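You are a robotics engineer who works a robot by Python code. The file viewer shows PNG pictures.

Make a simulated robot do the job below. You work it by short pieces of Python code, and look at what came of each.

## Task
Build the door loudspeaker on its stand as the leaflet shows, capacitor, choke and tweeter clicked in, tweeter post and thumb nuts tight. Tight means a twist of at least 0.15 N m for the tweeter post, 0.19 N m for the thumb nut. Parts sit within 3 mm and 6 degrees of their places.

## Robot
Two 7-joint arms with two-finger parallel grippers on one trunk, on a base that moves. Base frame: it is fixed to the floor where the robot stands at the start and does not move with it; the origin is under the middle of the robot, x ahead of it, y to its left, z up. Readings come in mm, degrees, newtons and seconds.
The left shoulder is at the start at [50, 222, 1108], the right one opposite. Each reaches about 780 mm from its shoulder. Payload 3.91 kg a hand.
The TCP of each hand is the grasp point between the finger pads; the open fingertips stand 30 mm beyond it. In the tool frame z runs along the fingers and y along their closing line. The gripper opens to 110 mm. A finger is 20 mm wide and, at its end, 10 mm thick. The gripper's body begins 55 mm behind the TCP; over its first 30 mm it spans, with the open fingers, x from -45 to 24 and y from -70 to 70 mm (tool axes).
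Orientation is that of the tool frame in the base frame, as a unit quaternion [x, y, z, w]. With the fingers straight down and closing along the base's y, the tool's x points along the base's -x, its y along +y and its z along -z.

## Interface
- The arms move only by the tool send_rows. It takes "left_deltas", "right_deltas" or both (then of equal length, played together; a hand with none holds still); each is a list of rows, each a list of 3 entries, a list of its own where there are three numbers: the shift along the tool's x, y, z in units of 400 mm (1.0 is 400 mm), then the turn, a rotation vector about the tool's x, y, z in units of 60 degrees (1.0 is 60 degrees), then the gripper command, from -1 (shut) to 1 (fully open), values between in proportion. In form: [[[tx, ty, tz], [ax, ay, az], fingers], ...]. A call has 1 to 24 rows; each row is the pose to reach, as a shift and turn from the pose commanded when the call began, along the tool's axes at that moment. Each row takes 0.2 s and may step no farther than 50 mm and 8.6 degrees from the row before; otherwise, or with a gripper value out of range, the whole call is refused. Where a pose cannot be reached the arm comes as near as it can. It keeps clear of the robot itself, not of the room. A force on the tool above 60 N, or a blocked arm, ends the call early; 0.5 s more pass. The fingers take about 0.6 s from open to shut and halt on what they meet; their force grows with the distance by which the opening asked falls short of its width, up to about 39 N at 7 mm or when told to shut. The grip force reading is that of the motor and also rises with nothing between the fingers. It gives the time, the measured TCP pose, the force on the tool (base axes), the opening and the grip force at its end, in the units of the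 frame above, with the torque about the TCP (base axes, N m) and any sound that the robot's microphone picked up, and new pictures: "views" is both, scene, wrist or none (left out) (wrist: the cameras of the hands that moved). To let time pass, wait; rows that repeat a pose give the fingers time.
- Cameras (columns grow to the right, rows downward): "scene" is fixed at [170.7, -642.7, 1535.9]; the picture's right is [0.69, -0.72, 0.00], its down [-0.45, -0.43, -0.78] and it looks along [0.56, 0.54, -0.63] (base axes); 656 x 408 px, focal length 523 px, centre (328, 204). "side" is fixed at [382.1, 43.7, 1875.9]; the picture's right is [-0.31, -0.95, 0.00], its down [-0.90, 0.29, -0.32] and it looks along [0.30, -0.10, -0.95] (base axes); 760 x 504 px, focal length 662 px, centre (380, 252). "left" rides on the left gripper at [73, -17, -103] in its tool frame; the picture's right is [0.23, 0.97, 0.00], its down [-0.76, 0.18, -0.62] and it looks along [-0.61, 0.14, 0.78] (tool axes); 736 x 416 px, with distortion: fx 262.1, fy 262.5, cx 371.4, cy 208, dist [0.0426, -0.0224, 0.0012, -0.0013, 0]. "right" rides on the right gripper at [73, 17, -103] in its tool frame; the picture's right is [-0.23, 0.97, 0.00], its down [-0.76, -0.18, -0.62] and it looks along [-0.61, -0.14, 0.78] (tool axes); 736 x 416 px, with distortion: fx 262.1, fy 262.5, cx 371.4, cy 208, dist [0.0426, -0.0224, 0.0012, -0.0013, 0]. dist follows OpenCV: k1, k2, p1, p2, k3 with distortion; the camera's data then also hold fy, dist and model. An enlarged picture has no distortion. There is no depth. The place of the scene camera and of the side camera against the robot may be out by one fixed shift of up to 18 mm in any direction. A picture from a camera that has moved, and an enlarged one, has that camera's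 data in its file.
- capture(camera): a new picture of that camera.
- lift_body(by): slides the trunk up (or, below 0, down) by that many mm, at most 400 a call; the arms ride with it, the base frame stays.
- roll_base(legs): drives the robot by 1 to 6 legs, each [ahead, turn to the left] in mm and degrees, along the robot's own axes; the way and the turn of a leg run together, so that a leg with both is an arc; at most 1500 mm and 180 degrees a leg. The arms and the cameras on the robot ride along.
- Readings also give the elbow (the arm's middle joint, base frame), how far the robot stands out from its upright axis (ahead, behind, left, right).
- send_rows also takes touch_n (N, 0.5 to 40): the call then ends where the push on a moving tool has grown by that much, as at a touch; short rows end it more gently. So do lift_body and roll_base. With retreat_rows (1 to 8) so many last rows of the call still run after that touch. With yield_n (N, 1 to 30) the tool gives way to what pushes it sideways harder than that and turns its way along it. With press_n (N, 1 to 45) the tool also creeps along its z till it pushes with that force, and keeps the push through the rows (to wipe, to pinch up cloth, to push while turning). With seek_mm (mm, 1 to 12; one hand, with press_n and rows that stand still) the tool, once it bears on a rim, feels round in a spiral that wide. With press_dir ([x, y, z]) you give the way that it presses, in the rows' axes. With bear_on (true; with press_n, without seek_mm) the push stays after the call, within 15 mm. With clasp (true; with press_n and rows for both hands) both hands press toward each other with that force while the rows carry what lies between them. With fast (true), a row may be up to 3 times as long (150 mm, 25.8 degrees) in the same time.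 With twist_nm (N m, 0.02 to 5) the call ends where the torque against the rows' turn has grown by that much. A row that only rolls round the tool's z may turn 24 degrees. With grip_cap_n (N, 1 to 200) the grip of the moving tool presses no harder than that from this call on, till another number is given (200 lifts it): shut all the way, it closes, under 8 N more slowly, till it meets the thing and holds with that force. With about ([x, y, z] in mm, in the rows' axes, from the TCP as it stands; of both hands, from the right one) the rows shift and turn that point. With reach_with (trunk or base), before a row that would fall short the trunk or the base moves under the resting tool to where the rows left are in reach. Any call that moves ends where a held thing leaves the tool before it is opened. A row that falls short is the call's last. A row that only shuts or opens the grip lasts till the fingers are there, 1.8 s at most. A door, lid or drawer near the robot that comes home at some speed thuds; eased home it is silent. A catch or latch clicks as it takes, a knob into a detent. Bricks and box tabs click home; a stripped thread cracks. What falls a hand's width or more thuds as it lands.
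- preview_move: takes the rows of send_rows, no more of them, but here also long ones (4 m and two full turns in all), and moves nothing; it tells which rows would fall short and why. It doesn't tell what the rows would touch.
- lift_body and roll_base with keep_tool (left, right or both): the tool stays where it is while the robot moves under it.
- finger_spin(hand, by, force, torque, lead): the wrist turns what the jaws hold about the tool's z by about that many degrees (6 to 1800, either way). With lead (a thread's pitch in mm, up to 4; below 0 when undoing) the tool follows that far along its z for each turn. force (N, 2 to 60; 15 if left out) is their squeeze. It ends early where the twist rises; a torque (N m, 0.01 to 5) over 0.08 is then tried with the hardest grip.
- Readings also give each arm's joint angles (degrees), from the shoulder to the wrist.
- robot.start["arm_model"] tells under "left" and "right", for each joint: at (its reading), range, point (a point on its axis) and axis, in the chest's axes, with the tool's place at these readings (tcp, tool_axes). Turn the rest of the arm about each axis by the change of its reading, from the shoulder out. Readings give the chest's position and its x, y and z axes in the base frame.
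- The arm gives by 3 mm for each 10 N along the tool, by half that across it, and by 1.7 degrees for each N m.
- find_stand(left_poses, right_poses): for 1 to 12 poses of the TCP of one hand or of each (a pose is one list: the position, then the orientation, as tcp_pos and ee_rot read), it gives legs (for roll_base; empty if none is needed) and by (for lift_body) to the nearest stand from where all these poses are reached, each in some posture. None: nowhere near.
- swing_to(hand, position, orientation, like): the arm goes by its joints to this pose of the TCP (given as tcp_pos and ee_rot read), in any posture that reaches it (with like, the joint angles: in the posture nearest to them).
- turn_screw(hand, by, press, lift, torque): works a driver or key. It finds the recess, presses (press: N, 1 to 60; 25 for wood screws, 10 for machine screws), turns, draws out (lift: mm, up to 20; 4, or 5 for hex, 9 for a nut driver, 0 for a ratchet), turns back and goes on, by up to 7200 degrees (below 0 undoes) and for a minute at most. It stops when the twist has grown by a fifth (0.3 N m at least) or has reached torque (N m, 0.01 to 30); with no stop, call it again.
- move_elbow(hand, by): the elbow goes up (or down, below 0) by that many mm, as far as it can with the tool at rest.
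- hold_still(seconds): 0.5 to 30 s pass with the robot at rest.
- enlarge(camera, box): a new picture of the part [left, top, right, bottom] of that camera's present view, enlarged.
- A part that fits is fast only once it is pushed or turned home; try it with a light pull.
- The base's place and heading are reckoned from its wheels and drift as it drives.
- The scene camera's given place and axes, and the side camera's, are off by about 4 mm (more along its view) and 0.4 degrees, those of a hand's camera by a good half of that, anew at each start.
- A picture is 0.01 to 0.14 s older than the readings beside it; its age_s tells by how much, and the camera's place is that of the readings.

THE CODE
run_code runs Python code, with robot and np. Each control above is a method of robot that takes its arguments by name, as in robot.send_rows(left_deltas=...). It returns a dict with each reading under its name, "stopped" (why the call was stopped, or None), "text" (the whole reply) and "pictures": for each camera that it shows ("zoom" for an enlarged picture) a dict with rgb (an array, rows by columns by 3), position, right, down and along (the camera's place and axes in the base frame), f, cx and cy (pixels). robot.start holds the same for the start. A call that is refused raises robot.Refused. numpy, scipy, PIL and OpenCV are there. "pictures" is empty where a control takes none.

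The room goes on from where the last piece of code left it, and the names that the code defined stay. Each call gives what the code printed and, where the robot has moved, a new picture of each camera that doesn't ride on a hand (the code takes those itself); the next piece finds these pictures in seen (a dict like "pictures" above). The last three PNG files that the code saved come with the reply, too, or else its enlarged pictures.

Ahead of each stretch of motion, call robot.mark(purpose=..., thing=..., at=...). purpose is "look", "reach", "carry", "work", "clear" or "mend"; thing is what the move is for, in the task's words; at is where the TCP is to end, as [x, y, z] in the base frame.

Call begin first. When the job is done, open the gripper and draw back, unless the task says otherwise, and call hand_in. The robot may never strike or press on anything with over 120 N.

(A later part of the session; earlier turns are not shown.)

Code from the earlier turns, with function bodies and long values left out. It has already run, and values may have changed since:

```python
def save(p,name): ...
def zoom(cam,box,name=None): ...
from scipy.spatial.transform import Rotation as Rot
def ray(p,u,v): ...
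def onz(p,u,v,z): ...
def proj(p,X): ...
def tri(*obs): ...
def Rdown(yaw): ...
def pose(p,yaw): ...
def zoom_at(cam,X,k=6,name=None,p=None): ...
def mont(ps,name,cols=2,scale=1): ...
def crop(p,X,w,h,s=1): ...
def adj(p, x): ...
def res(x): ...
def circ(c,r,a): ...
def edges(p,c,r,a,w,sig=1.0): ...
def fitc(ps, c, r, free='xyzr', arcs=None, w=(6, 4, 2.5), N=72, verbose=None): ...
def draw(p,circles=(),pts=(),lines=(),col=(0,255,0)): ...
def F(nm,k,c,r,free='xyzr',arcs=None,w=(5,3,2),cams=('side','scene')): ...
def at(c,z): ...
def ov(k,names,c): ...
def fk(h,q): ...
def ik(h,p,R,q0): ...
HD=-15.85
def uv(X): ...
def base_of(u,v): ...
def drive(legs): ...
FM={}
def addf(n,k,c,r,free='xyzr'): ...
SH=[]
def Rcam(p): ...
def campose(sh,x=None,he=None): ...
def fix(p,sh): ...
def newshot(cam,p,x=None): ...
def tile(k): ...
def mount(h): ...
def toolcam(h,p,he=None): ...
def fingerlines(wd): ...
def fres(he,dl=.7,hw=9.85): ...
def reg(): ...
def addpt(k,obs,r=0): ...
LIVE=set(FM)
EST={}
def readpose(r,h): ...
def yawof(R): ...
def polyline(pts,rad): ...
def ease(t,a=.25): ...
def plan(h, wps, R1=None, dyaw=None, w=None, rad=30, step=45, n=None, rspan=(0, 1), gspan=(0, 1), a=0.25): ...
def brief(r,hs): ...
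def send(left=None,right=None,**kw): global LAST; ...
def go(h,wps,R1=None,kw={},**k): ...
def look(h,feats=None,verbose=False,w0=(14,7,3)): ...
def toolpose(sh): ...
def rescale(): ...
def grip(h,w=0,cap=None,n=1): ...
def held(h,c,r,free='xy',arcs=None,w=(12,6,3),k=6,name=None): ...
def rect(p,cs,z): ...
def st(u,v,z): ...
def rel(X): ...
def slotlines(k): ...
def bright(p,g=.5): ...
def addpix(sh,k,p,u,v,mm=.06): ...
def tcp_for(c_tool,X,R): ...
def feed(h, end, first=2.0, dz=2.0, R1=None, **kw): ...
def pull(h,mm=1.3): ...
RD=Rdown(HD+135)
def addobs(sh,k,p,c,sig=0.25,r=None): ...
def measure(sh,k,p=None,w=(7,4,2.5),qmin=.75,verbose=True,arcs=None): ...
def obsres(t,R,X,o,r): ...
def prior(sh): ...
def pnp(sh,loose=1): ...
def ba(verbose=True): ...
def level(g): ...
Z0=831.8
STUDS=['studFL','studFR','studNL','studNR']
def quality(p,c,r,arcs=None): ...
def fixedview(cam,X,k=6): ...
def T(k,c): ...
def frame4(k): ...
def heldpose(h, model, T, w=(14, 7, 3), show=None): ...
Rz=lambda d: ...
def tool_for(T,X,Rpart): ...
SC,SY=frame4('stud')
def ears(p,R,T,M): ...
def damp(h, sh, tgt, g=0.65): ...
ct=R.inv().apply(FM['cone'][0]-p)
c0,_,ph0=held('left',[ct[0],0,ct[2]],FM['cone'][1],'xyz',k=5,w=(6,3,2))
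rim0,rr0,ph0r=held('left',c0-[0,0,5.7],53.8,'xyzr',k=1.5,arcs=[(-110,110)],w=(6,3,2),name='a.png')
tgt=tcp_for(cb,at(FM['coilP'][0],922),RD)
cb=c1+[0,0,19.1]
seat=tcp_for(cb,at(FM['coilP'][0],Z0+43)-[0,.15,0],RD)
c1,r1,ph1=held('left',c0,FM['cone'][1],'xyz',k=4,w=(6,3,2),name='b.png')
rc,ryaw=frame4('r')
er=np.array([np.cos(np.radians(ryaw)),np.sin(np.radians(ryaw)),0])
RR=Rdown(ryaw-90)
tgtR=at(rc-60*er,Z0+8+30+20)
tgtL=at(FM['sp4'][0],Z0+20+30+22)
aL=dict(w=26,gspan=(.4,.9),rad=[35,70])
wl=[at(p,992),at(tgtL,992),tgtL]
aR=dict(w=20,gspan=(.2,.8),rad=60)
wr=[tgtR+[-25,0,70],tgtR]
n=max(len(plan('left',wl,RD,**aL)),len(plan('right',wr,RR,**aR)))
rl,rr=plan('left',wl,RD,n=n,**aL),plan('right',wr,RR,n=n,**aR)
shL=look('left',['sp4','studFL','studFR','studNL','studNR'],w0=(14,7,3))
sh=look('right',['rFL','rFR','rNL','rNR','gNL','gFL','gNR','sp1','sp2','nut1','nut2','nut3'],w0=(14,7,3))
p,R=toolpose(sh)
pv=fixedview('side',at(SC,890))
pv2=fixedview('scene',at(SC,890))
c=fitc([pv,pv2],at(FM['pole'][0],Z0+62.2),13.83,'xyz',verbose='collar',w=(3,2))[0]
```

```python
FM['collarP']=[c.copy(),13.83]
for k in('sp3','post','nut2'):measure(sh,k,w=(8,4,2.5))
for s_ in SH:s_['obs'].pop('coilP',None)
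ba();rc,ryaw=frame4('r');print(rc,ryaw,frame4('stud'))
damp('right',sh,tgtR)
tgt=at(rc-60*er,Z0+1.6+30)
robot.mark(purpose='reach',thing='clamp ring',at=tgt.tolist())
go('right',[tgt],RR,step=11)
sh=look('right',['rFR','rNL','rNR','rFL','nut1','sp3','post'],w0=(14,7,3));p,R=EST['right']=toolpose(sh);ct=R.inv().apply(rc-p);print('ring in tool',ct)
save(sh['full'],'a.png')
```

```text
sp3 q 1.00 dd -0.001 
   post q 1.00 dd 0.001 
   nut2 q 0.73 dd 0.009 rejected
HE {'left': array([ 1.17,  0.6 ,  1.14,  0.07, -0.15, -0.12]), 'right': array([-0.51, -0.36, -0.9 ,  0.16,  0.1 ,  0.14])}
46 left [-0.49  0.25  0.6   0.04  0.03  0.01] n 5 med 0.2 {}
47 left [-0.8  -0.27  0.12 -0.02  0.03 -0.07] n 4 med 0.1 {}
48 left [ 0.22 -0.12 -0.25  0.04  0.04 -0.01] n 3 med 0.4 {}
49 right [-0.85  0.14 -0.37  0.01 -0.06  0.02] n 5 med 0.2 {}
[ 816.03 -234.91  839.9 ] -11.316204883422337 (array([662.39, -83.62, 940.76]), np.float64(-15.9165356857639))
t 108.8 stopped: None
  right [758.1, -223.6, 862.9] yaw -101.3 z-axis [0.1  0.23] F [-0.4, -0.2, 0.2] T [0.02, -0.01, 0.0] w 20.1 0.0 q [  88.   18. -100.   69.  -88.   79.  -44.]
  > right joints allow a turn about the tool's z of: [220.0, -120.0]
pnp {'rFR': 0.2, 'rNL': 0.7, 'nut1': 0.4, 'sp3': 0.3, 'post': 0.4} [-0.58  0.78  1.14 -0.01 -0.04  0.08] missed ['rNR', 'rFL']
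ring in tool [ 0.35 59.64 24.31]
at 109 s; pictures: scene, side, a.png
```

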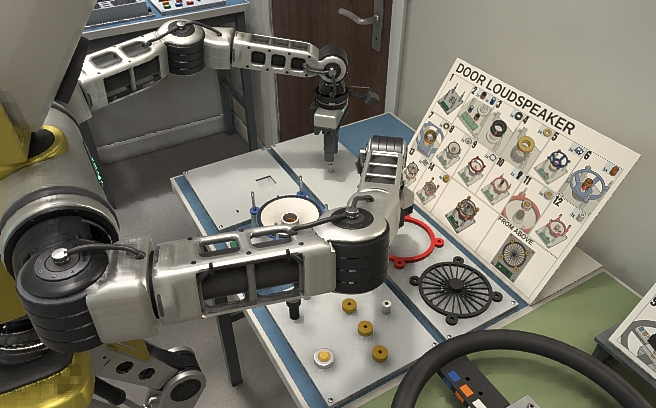

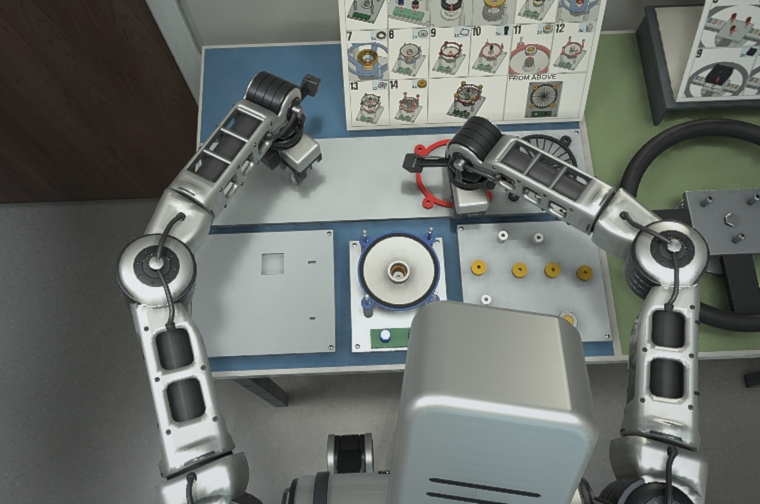

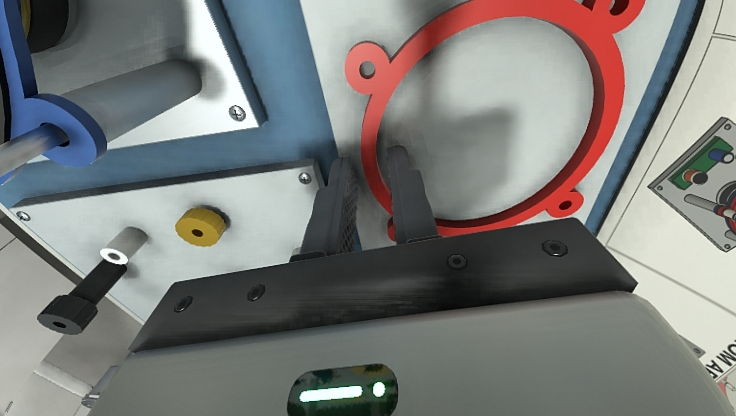

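```python
grip('right',0)
Rr=Rz(ryaw);MR={k:(Rr.inv().apply(FM[k][0]-rc),FM[k][1]) for k in('rFL','rFR','rNL','rNR')}
MR['in']=(np.zeros(3),55.9)
TR0=heldpose('right',MR,(R.inv().apply(rc-p),R.inv()*Rr))
for k in MR:LIVE.discard(k)
robot.mark(purpose='carry',thing='clamp ring',at=st(-60,0,932).tolist())
go('right',[p+[0,0,28]],step=11)
TR=heldpose('right',MR,TR0,show='a.png')
sh=look('right',['nut1','sp3','post'],w0=(14,7,3));p,R=EST['right']=toolpose(sh)
print('ring normal',(R*TR[1]).apply([0,0,1])*57.3)
pv=fixedview('side',p+R.apply(TR[0]));cs=[]
for k in('rFL','rNL'):
    X=p+R.apply(TR[0]+TR[1].apply(MR[k][0]));c,_=fitc(pv,X,3.55,'xy',verbose=k);print(c-X);cs.append((X,3.55))
save(draw(pv,cs),'b.png')
```

```text
t 109.3 stopped: None
  right [758.2, -223.5, 862.8] yaw -101.3 z-axis [0.1  0.23] F [0.3, 0.3, 0.5] T [0.01, 0.01, 0.01] w 7.8 39.1 q [  88.   18. -100.   68.  -88.   79.  -44.]
  > right joints allow a turn about the tool's z of: [220.0, -120.0]
heldpose ['rFL', 'rFR', 'rNL', 'in'] change [-0.33 -0.21  0.1  -0.27  0.06  0.22] maxres 3.0 sd [0.08 0.05 0.18 0.2  0.08 0.05]
t 110.4 stopped: None
  right [757.8, -222.7, 890.8] yaw -101.3 z-axis [0.1  0.23] F [0.3, -0.1, -0.2] T [-0.01, 0.01, 0.02] w 7.8 39.2 q [ 91.  19. -99.  70. -86.  82. -44.]
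  > right joints allow a turn about the tool's z of: [220.0, -120.0]
heldpose ['rFL', 'rFR', 'rNL', 'in'] change [-0.05 -0.01  0.24 -0.28  0.05 -0.03] maxres 2.7 sd [0.09 0.06 0.19 0.21 0.09 0.05]
pnp {'nut1': 0.3, 'sp3': 0.3, 'post': 0.4} [ 0.09 -0.41  0.16 -0.01 -0.01 -0.01] missed []
ring normal [-0.52  0.04 57.3 ]
rFL [ 874.25 -195.73  867.81] dia 7.10 n 72 med 0.25
[-0.03 -0.05  0.  ]
rNL [ 776.81 -175.96  866.88] dia 7.10 n 72 med 0.25
[ 0.45 -0.18  0.  ]
at 110 s; pictures: scene, side, a.png, b.png
```

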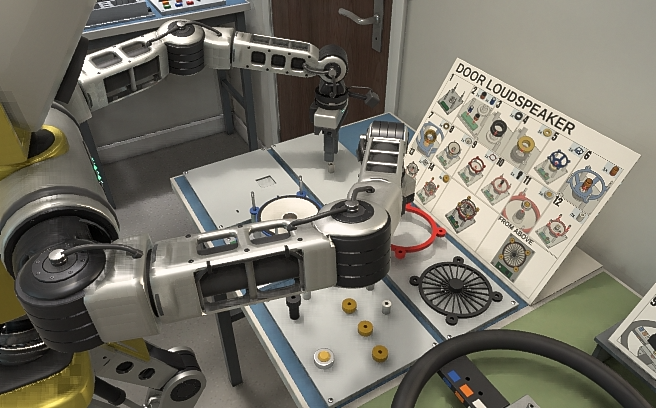

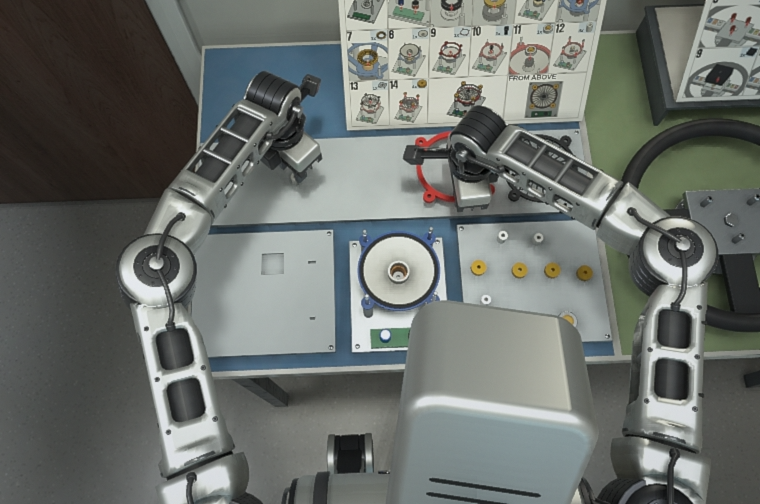

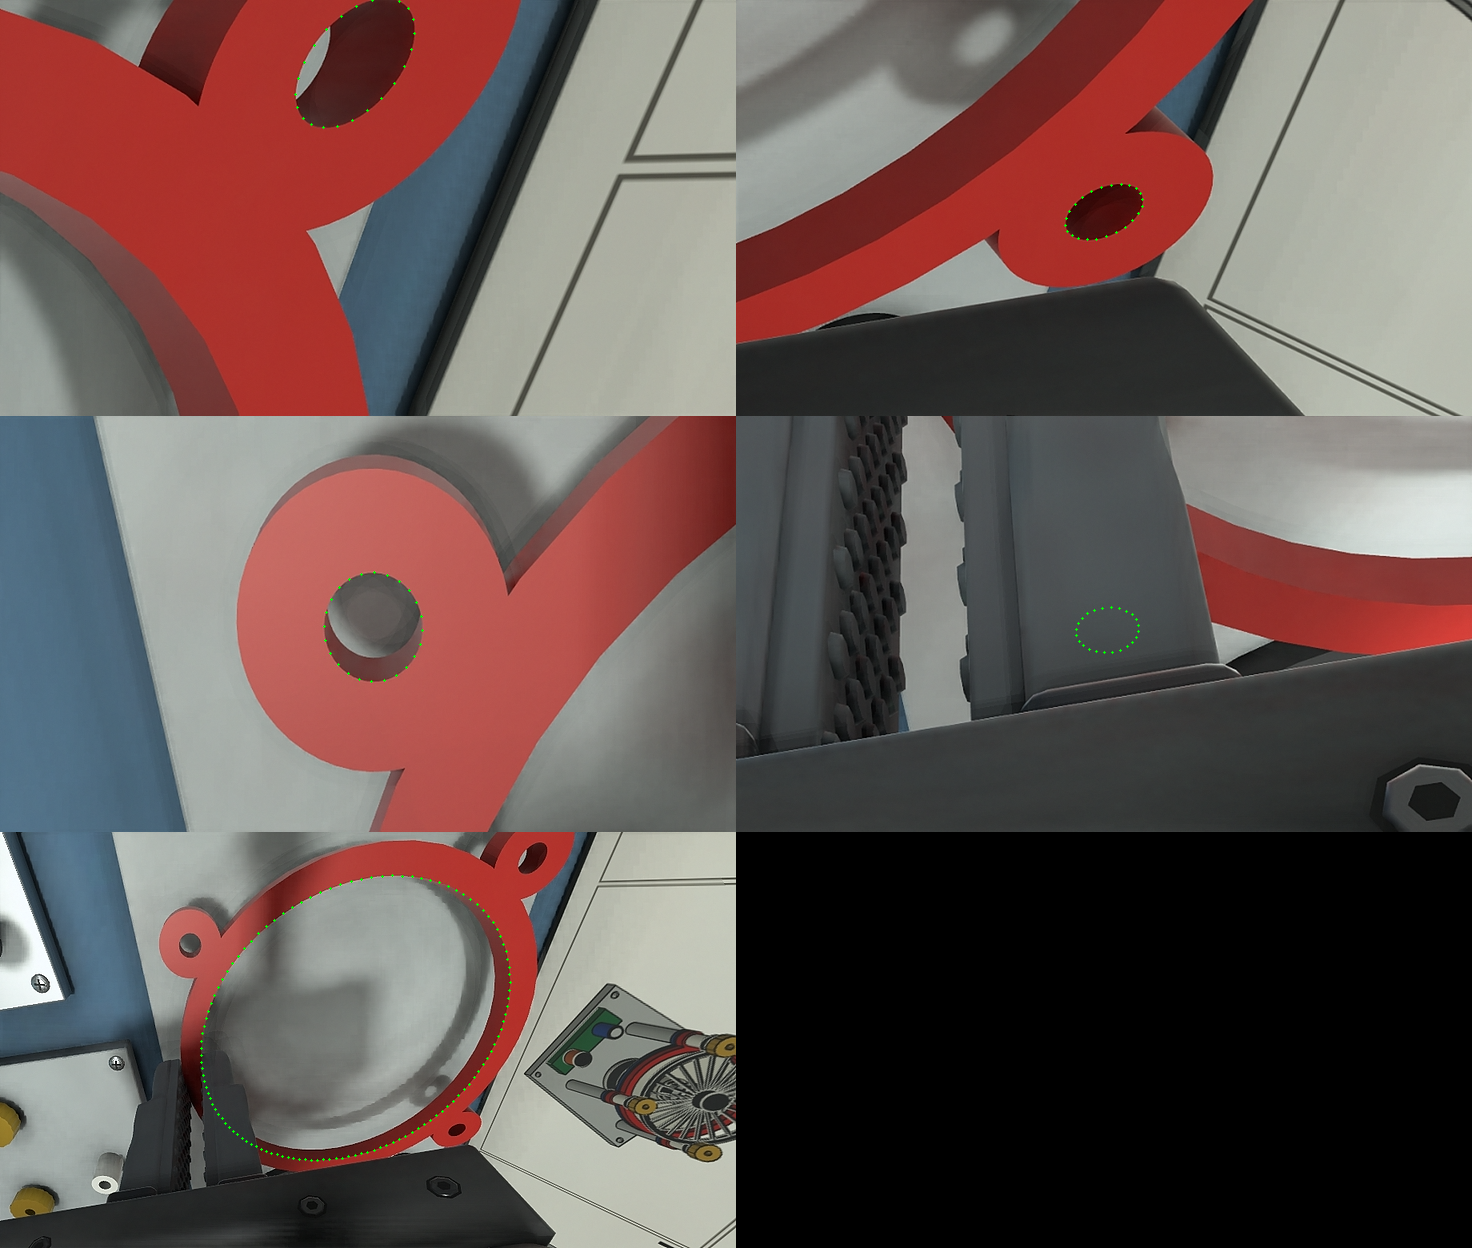

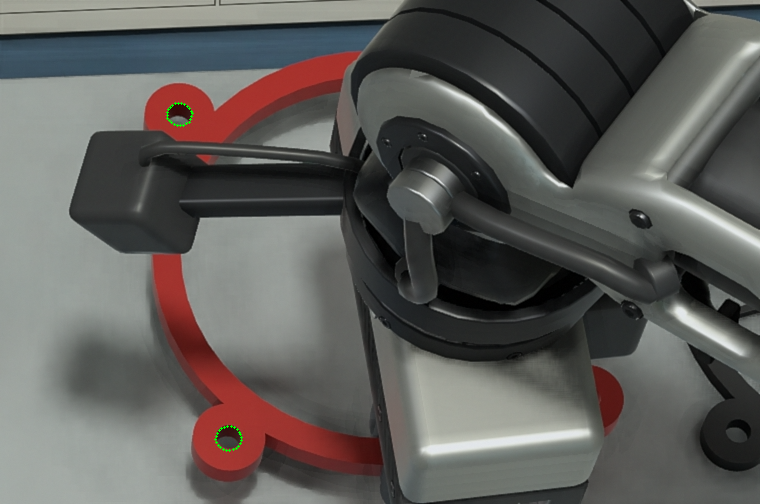

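```python
SC,SY=frame4('stud')
tgt,R1=tool_for(TR,SC+[0,0,8+14],Rz(SY));print(tgt,yawof(R1),R1.apply([0,0,1])*57.3)
robot.mark(purpose='carry',thing='clamp ring',at=tgt.tolist())
go('right',[at(p,1003),tgt],R1,rad=55,step=36)
sh=look('right',STUDS+['collarP','sp3','post','nut1','sp1','nut2'],True,w0=(20,10,4));p,R=toolpose(sh)
TR=heldpose('right',MR,TR)
ears(p,R,TR,MR);print(np.sqrt(np.diag(sh['cov'])));save(sh['full'],'a.png')
pv=fixedview('side',SC+[0,0,20]);cs=[]
for j in('FL','NL','FR'):
    X=p+R.apply(TR[0]+TR[1].apply(MR['r'+j][0]));c,_=fitc(pv,X,3.55,'xy',verbose=j);print(c-FM['stud'+j][0]);cs.append((c,3.55))
save(draw(pv,cs),'b.png')
```

```text
[605.33 -67.66 987.79] -105.67838094519054 [ -0.32   0.27 -57.3 ]
t 113.1 stopped: None
  right [604.3, -68.0, 986.6] yaw -105.7 z-axis [-0.23  0.11] F [-0.1, -0.8, -0.6] T [0.0, 0.01, -0.01] w 7.8 39.3 q [104.  14. -93. 106. -76.  87.   1.]
  > right joints allow a turn about the tool's z of: [210.0, -170.0]
   studFR q 0.53 dd 0.003 rejected
   studNL q 0.30 dd -0.013 rejected
   studNR none rejected
   collarP q 0.40 dd -0.018 rejected
   sp3 none rejected
   post none rejected
   nut1 q 1.00 dd 0.009 
   sp1 none rejected
   nut2 none rejected
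pnp {'nut1': 0.5} [-0.23 -1.16  1.11 -0.13  0.01 -0.01] missed ['studFL', 'studFR', 'studNL', 'studNR', 'collarP', 'sp3', 'post', 'sp1', 'nut2']
heldpose ['rFL', 'rFR', 'rNL', 'in'] change [-0.01 -0.    0.12 -0.13  0.02 -0.01] maxres 2.5 sd [0.09 0.07 0.2  0.22 0.09 0.05]
  FL [ 0.1  -0.64 21.8 ]
  FR [ 0.18 -0.65 21.85]
  NL [ 0.14 -0.64 21.05]
  NR [ 0.08 -0.68 21.17]
[0.57 0.78 0.83 0.1  0.11 0.11]
FL [724.47 -50.38 962.54] dia 7.10 n 72 med 0.25
[ 0.31 -1.09 21.8 ]
NL [628.7  -23.03 961.8 ] dia 7.10 n 72 med 0.25
[ 0.68 -1.16 21.05]
FR [ 697.4  -147.02  962.61] dia 7.10 n 39 med 0.68
[ 0.67 -1.65 21.85]
at 113 s; pictures: scene, side, a.png, b.png
```

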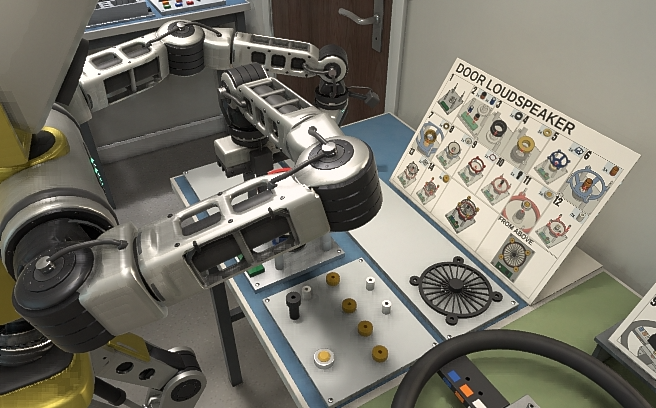

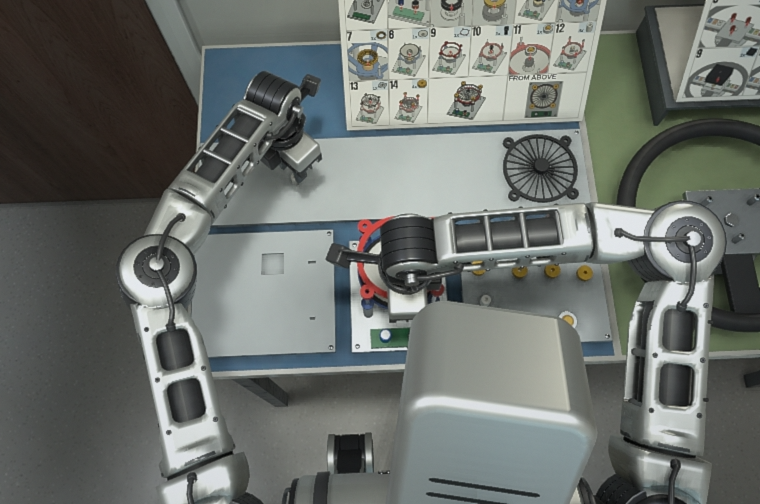

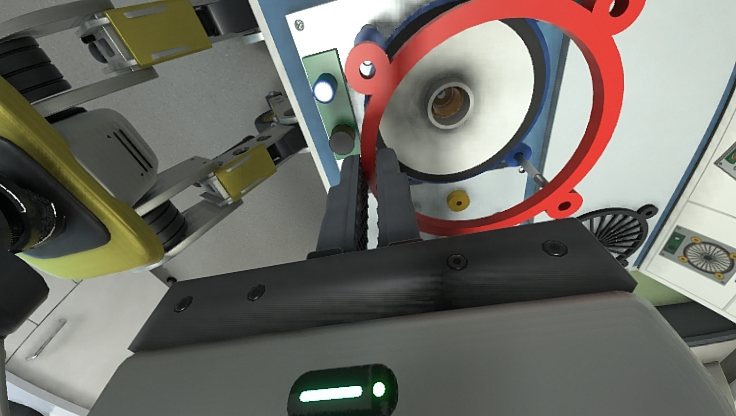

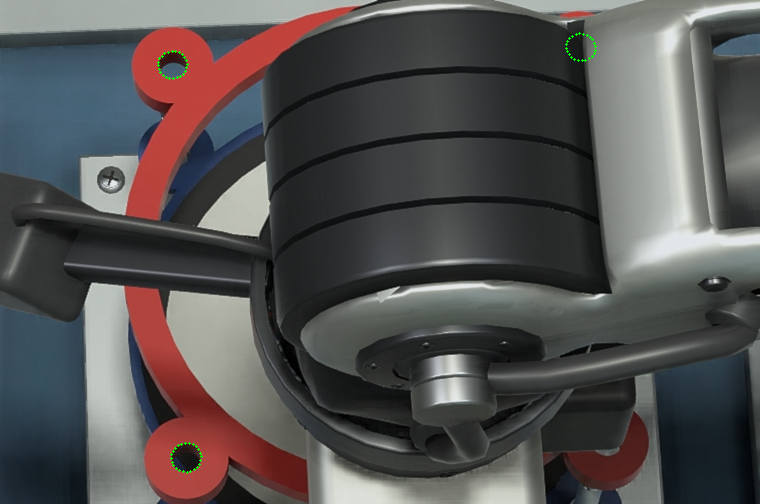

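```python
pv1=fixedview('side',at(FM['slotL'][0],868))
c,_=fitc(pv1,at(FM['slotL'][0],868.3),6.96,'xy',verbose='capP');FM['capP']=[c,6.96];print(c-FM['slotL'][0])
measure(SH[0],'capP',p=zoom_at('side',c,6,p=fix(SH[0]['full'],SH[0])))
measure(sh,'capP',w=(14,7,3));print(pnp(sh))
for k,q in(('collarP',.7),('studFR',.5),('studNL',.3)):measure(sh,k,w=(5,3,2),qmin=q)
print(pnp(sh));p,R=toolpose(sh);ears(p,R,TR,MR);print(np.sqrt(np.diag(sh['cov'])))
mont([draw(fix(sh['z'][k],sh),[FM[k]]) for k in('capP','collarP','studFR','studNL')],'a.png')
```

```text
capP [579.55 -34.45 868.3 ] dia 13.92 n 72 med 0.24
[-0.27 -0.37 25.53]
   capP q 1.00 dd 0.007 
   capP q 1.00 dd 0.026 
{'nut1': 0.5, 'capP': 3.2}
   collarP q 1.00 dd -0.002 
   studFR q 0.53 dd 0.001 
   studNL q 0.37 dd 0.006 
{'nut1': 0.6, 'capP': 3.3, 'collarP': 1.5, 'studFR': 0.9, 'studNL': 0.8}
  FL [-0.13 -0.5  22.14]
  FR [ 0.13 -0.55 22.08]
  NL [-0.13 -0.66 21.52]
  NR [-0.03 -0.75 21.54]
[0.16 0.13 0.15 0.04 0.05 0.03]
at 113 s; pictures: a.png
```

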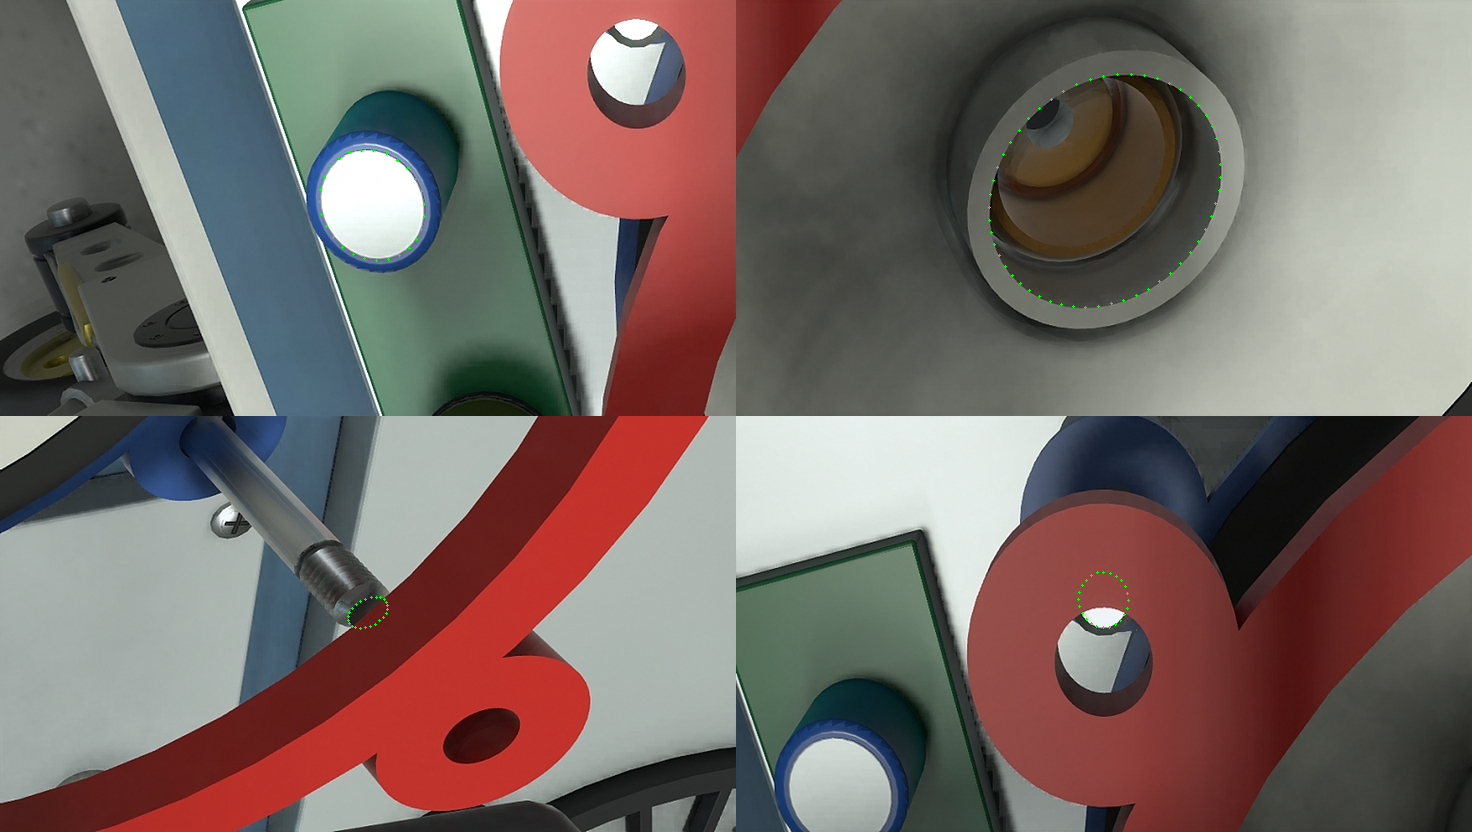

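```python
EST['right']=(p+[.15,-.1,0],R)
seat,R1=tool_for(TR,at(SC,Z0+76),Rz(SY))
R1=Rot.from_rotvec((R1*R.inv()).as_rotvec()*.6)*R;seat=at(SC,Z0+76)-R1.apply(TR[0])
robot.mark(purpose='carry',thing='clamp ring',at=seat.tolist())
feed('right',seat-[0,0,3],first=4,dz=4,R1=R1,touch_n=4)
sh=look('right',STUDS+['collarP','capP','nut1'],w0=(20,10,4));p,R=toolpose(sh)
TR2=heldpose('right',MR,TR);ears(p,R,TR2,MR);print((p+R.apply(TR2[0]))[2]-Z0);save(sh['full'],'a.png')
pl=robot.capture(camera='left')['pictures']['left'];zoom('left',[560,200,736,400],'b.png')
```

```text
t 115.4 stopped: stopped in row 9 (right hand): the force on the tool changed by as much as was asked; the commanded pose now lies on the row's line, as far along as the tool got
  right [605.9, -67.0, 962.8] yaw -105.7 z-axis [-0.14  0.18] F [-0.3, 0.5, 0.6] T [0.05, -0.07, 0.04] w 7.8 39.0 q [102.  13. -95. 106. -80.  84.   2.]
  > right joints allow a turn about the tool's z of: [210.0, -170.0]
  > stopped in row 9 (right hand): the force on the tool changed by as much as was asked; the commanded pose now lies on the row's line, as far along as the tool got
pnp {'studFR': 1.1, 'studNL': 1.0, 'collarP': 2.0, 'capP': 3.4, 'nut1': 1.4} [ 0.21 -0.12  1.09 -0.02  0.02  0.14] missed ['studFL', 'studNR']
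heldpose ['rFL', 'rFR', 'rNL', 'in'] change [-0.1  -0.   -0.25 -0.3   0.04  0.02] maxres 5.4 sd [0.07 0.05 0.17 0.19 0.08 0.05]
  FL [ 0.71  0.41 -2.85]
  FR [ 0.92  0.37 -3.07]
  NL [ 0.73  0.3  -3.99]
  NR [ 0.78  0.22 -4.14]
105.44347485816809
at 115 s; pictures: scene, side, a.png, b.png
```

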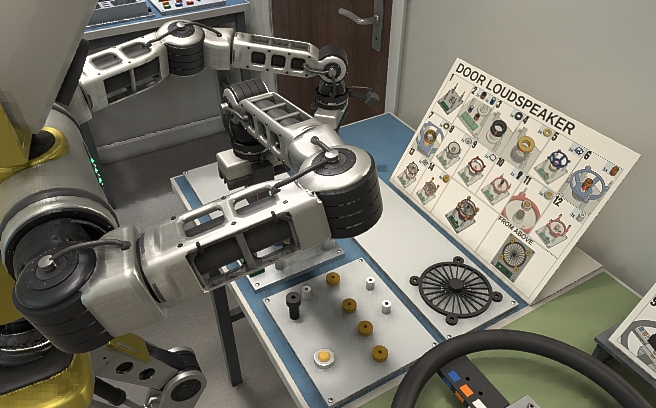

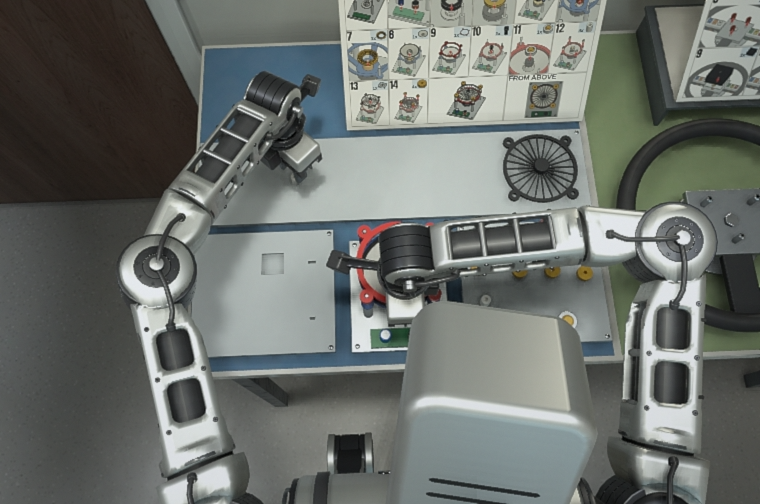

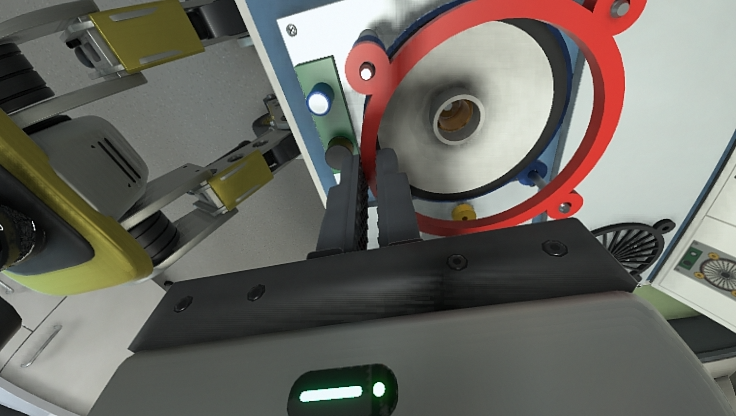

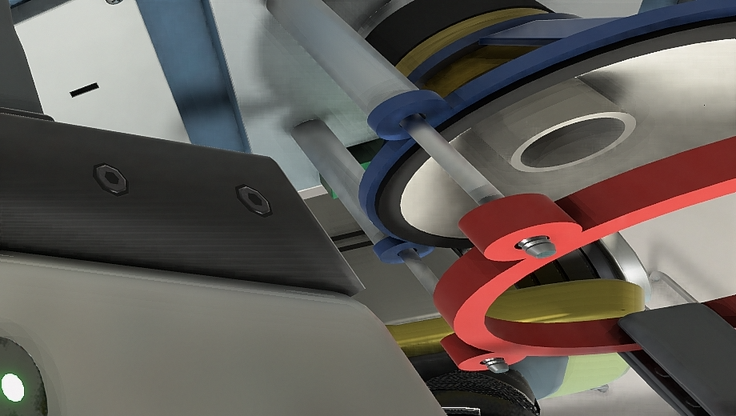

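```python
TR=TR2;EST['right']=(p,R)
_,R1=tool_for(TR,at(SC,Z0+76),Rz(SY))
R1=Rot.from_rotvec((R1*R.inv()).as_rotvec()*.5)*R;seat=at(SC,Z0+76)-R1.apply(TR[0])
feed('right',seat-[0,0,3],first=0.5,dz=3.5,R1=R1,touch_n=5)
sh=look('right',STUDS+['collarP','capP','nut1'],w0=(20,10,4));p,R=toolpose(sh)
TR2=heldpose('right',MR,TR);ears(p,R,TR2,MR);print((p+R.apply(TR2[0]))[2]-Z0);save(sh['full'],'a.png')
zoom('left',[560,200,736,400],'b.png')
```

```text
t 116.5 stopped: stopped in row 3 (right hand): the force on the tool changed by as much as was asked; the commanded pose now lies on the row's line, as far along as the tool got
  right [605.4, -66.8, 962.1] yaw -106.1 z-axis [-0.87  0.21] F [0.8, -0.5, -0.3] T [0.01, 0.01, 0.01] w 7.8 39.0 q [101.  13. -95. 106. -79.  85.   2.]
  > right joints allow a turn about the tool's z of: [210.0, -170.0]
  > stopped in row 3 (right hand): the force on the tool changed by as much as was asked; the commanded pose now lies on the row's line, as far along as the tool got
pnp {'studFL': 0.9, 'studFR': 0.7, 'studNL': 1.1, 'collarP': 2.3, 'capP': 3.4, 'nut1': 0.9} [-0.24 -1.18  0.23  0.04  0.1  -0.04] missed ['studNR']
heldpose ['rFR', 'rNL', 'in'] change [ 0.22 -0.04 -0.74 -0.3  -0.25 -0.08] maxres 3.9 sd [0.1  0.07 0.29 2.15 2.13 0.07]
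  FL [-0.19 -0.34 -3.71]
  FR [-0.65 -0.18 -3.22]
  NL [ 0.02  0.22 -4.13]
  NR [-0.6   0.34 -3.56]
105.30252801589006
at 117 s; pictures: scene, side, a.png, b.png
```

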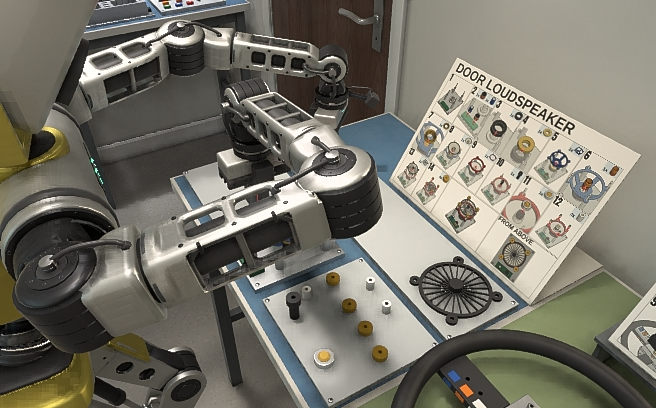

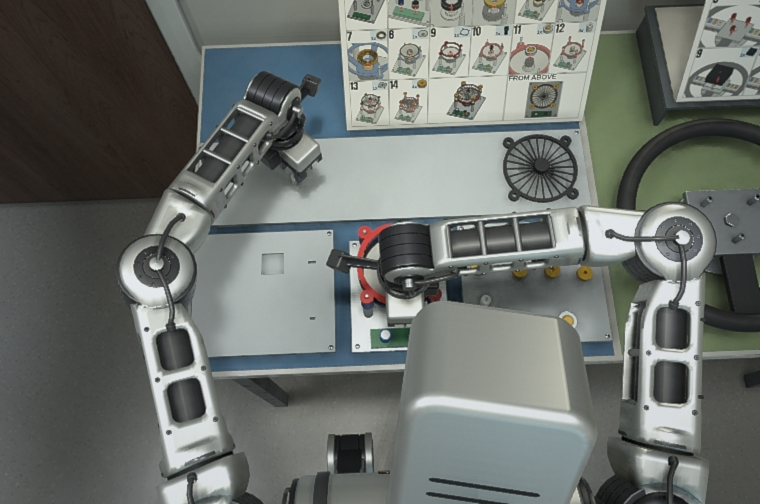

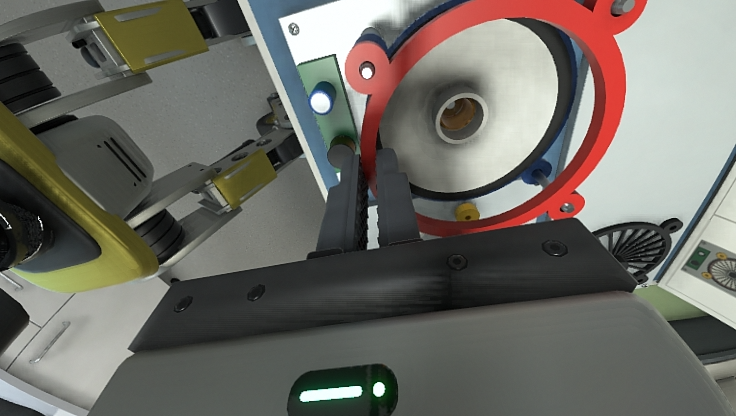

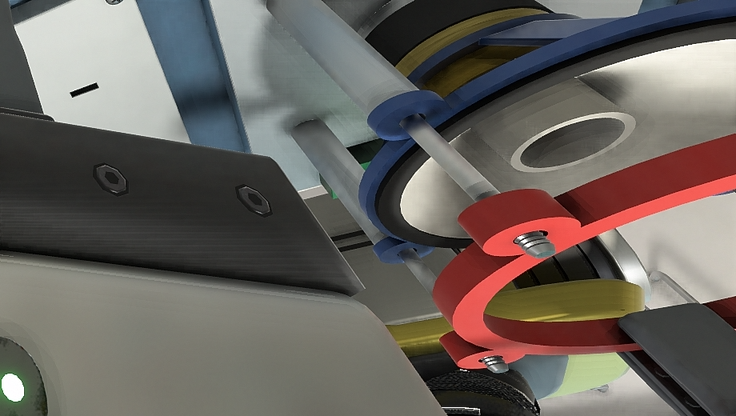

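```python
robot.mark(purpose='mend',thing='clamp ring',at=seat.tolist())
ctr=p+R.apply(TR2[0]);dx=(SC-ctr)*[1,1,0];dy=(SY-np.degrees(np.arctan2(*(R*TR2[1]).apply([1,0,0])[1::-1])));print(dx,dy)
rows=[]
for i in range(14):
    a=i*np.pi/2;rad=.35 if 1<=i<=4 else 0
    Rn=Rz(dy)*R;pn=ctr+dx+rad*np.array([np.cos(a),np.sin(a),0])-Rn.apply(TR2[0]);pn[2]=p[2]
    rows.append([(R.inv().apply(pn-p)/400).tolist(),(np.degrees((R.inv()*Rn).as_rotvec())/60).tolist(),-1])
send(right=rows,press_n=3)
sh=look('right',STUDS+['collarP','capP','nut1'],w0=(20,10,4));p,R=toolpose(sh)
TR2=heldpose('right',MR,TR);ears(p,R,TR2,MR);print((p+R.apply(TR2[0]))[2]-Z0);save(sh['full'],'a.png')
zoom('left',[560,200,736,400],'b.png')
```

```text
[ 0.36 -0.01  0.  ] 0.31599347239244224
t 119.7 stopped: None
  right [604.9, -67.0, 943.3] yaw -105.5 z-axis [-0.78  0.27] F [-0.8, 0.1, -0.7] T [0.02, 0.03, -0.02] w 7.8 39.4 q [100.  13. -96. 106. -81.  83.   2.]
  > right joints allow a turn about the tool's z of: [210.0, -170.0]
pnp {'studFL': 1.1, 'studNL': 0.9, 'collarP': 1.6, 'capP': 3.5} [ 0.36  0.12  1.68  0.04  0.04 -0.01] missed ['studFR', 'studNR', 'nut1']
heldpose ['rFR', 'rNL', 'in'] change [ 0.15 -0.04 -0.71 -0.24 -0.18  0.02] maxres 4.2 sd [0.1  0.07 0.27 2.14 2.13 0.07]
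  FL [ -0.42   0.31 -20.54]
  FR [ -0.21   0.27 -20.2 ]
  NL [ -0.4    0.21 -20.69]
  NR [ -0.36   0.13 -20.29]
88.52683367257657
at 120 s; pictures: scene, side, a.png, b.png
```

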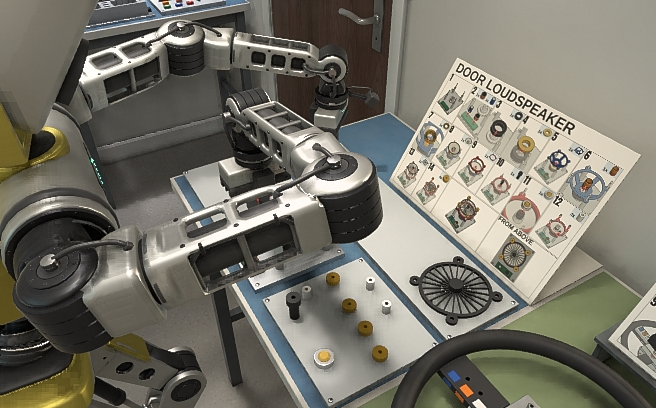

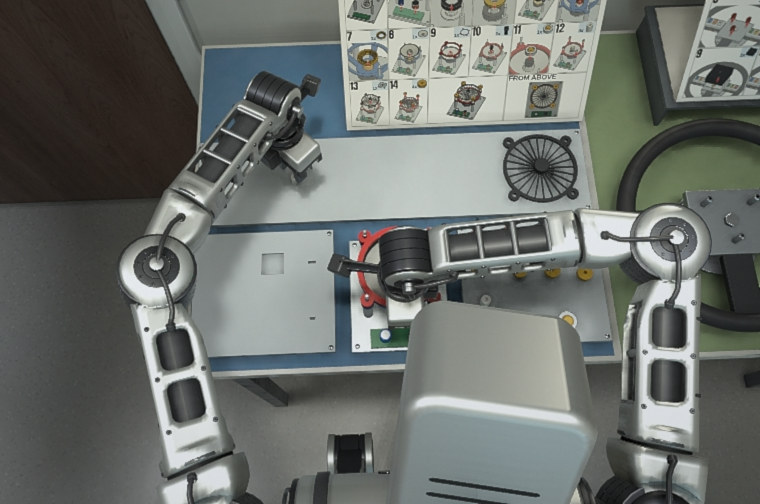

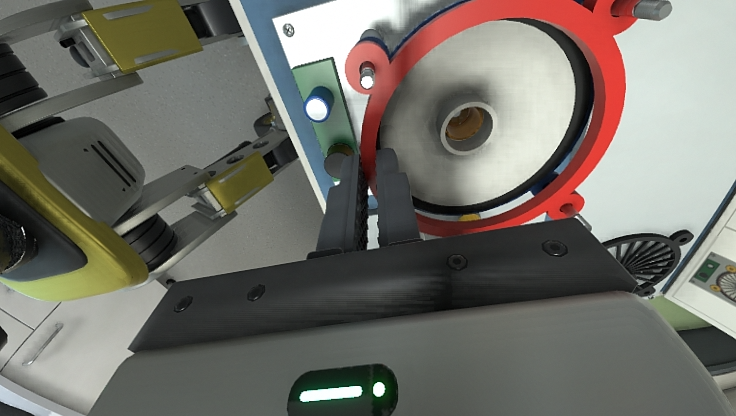

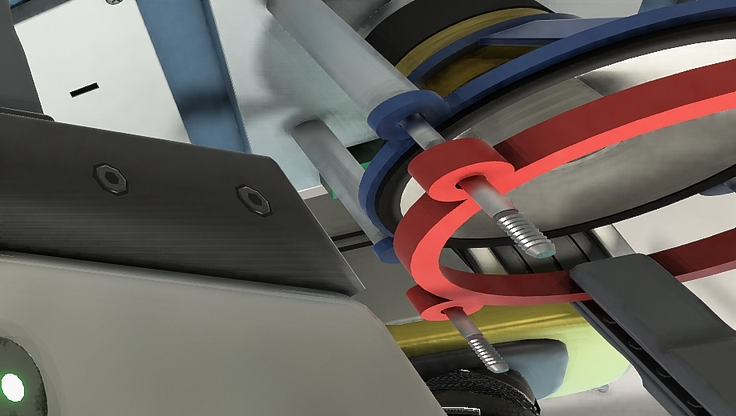

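```python
TR=TR2;EST['right']=(p,R)
seat=at(SC,Z0+76)-R.apply(TR[0])+[-.1,.05,0]
robot.mark(purpose='carry',thing='clamp ring',at=seat.tolist())
feed('right',seat-[0,0,3.5],first=2,dz=3,touch_n=5)
sh=look('right',STUDS+['collarP','capP','nut1'],w0=(20,10,4));p,R=toolpose(sh)
TR2=heldpose('right',MR,TR);ears(p,R,TR2,MR);print((p+R.apply(TR2[0]))[2]-Z0);save(sh['full'],'a.png')
zoom('left',[560,200,736,400],'b.png')
```

```text
t 121.1 stopped: None
  right [606.6, -66.1, 930.6] yaw -105.7 z-axis [-0.42  0.55] F [0.1, -0.4, 2.9] T [0.16, -0.14, -0.01] w 7.8 38.8 q [ 98.  13. -98. 107. -83.  82.   2.]
  > right joints allow a turn about the tool's z of: [170.0, -170.0]
pnp {'studNL': 0.5, 'collarP': 0.2, 'capP': 3.4} [ 0.4  -1.    1.31  0.    0.08  0.01] missed ['studFL', 'studFR', 'studNR', 'nut1']
heldpose ['rFR', 'rNL', 'in'] change [-0.12 -0.01  0.02 -0.2  -0.15  0.04] maxres 1.8 sd [0.09 0.05 0.21 2.14 2.12 0.07]
  FL [ -0.13   0.57 -33.1 ]
  FR [  0.     0.56 -33.02]
  NL [ -0.1    0.53 -34.16]
  NR [ -0.12   0.48 -34.01]
75.38321861849113
at 121 s; pictures: scene, side, a.png, b.png
```

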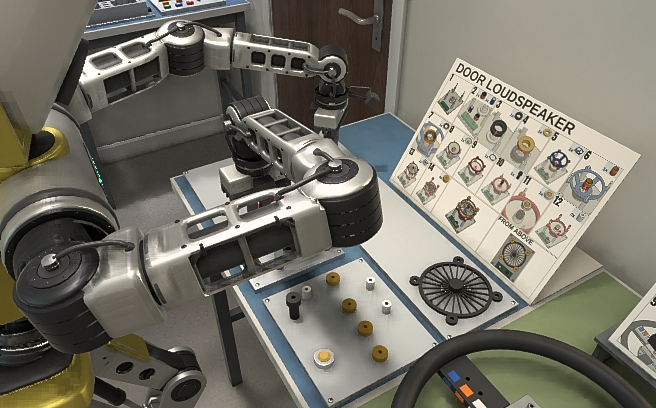

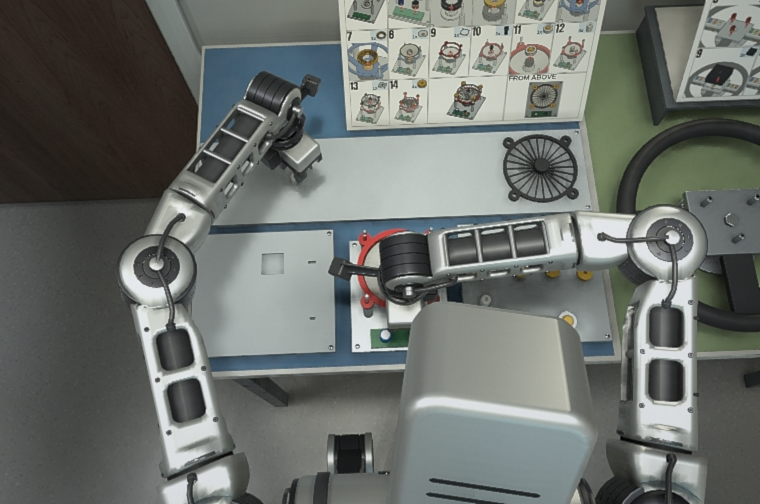

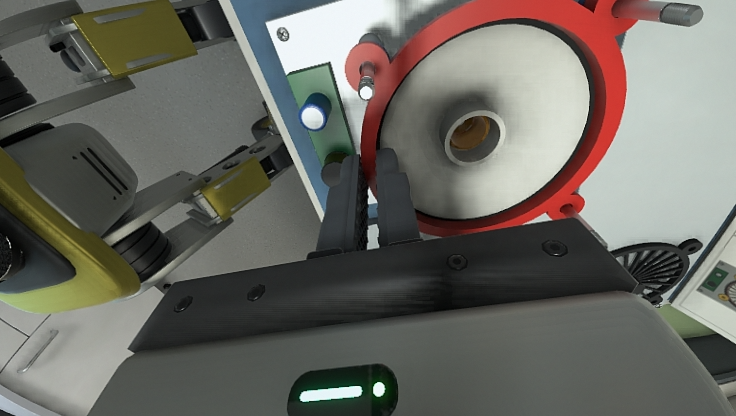

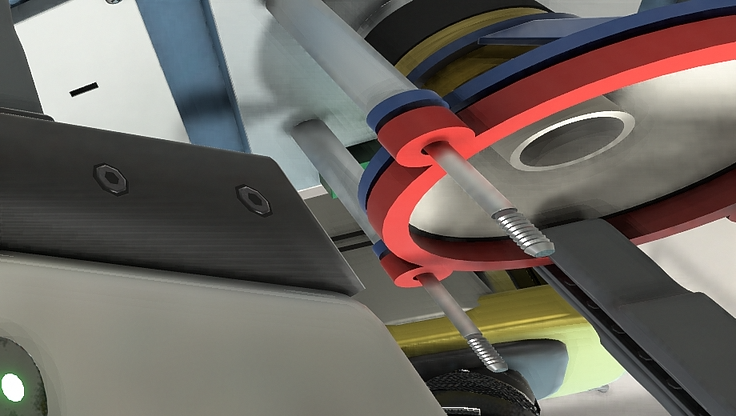

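```python
EST['right']=(p,R)
robot.mark(purpose='clear',thing='clamp ring',at=at(p,985).tolist())
grip('right',16)
RP=Rdown(HD-90);tgt=at(FM['post'][0],FM['post'][0][2]+30+18)
robot.mark(purpose='reach',thing='tweeter post',at=tgt.tolist())
go('right',[at(p,990),at(tgt,990),tgt],RP,w=35,gspan=(.3,.8),rad=[22,55],step=42)
sh=look('right',['post','sp3','tw','nut1','nut2','nut3','nut4'],w0=(14,7,3));p,R=toolpose(sh);print(p-tgt)
save(sh['full'],'a.png')
pv=fixedview('side',at(SC,900));pv2=fixedview('scene',at(SC,900))
c=fitc([pv],at(SC,Z0+76),55.9,'xyz',verbose='ring',w=(3,2))[0];print(c-at(SC,Z0))
c=fitc([pv],FM['collarP'][0],13.83,'xy',verbose='collar',w=(3,2))[0];print(c-at(SC,Z0))
c=fitc([pv],at(SC,Z0+50),10.45,'xy',[(-100,70)],verbose='coil',w=(3,2))[0];print(c-at(SC,Z0))
mont([pv,pv2],'c.png')
```

```text
t 122.1 stopped: None
  right [606.5, -66.2, 930.4] yaw -105.7 z-axis [-0.48  0.64] F [-0.3, -0.5, -0.1] T [-0.01, -0.02, 0.01] w 15.8 0.1 q [ 98.  13. -98. 107. -83.  82.   2.]
  > right joints allow a turn about the tool's z of: [170.0, -170.0]
t 124.3 stopped: None
  right [541.9, -220.3, 926.6] yaw -106.1 z-axis [-0.21 -0.3 ] F [1.0, -0.6, -0.5] T [0.04, -0.01, 0.0] w 34.7 0.0 q [ 97.  47. -98. 129. -88.  85.  -8.]
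  > right joints allow a turn about the tool's z of: [180.0, -160.0]
pnp {'post': 0.5, 'sp3': 0.4, 'tw': 0.6, 'nut1': 0.3, 'nut2': 0.7, 'nut3': 0.8} [-0.05  0.28  1.46 -0.01 -0.11  0.09] missed ['nut4']
[ 0.26 -0.68 -1.17]
ring [663.5  -83.58 904.43] dia 111.80 n 72 med 0.25
[ 1.11  0.05 72.63]
collar [662.49 -83.6  893.79] dia 27.66 n 72 med 0.14
[ 0.1   0.03 61.99]
coil [662.31 -83.14 881.8 ] dia 20.90 n 34 med 0.09
[-0.08  0.48 50.  ]
at 124 s; pictures: scene, side, a.png, c.png
```

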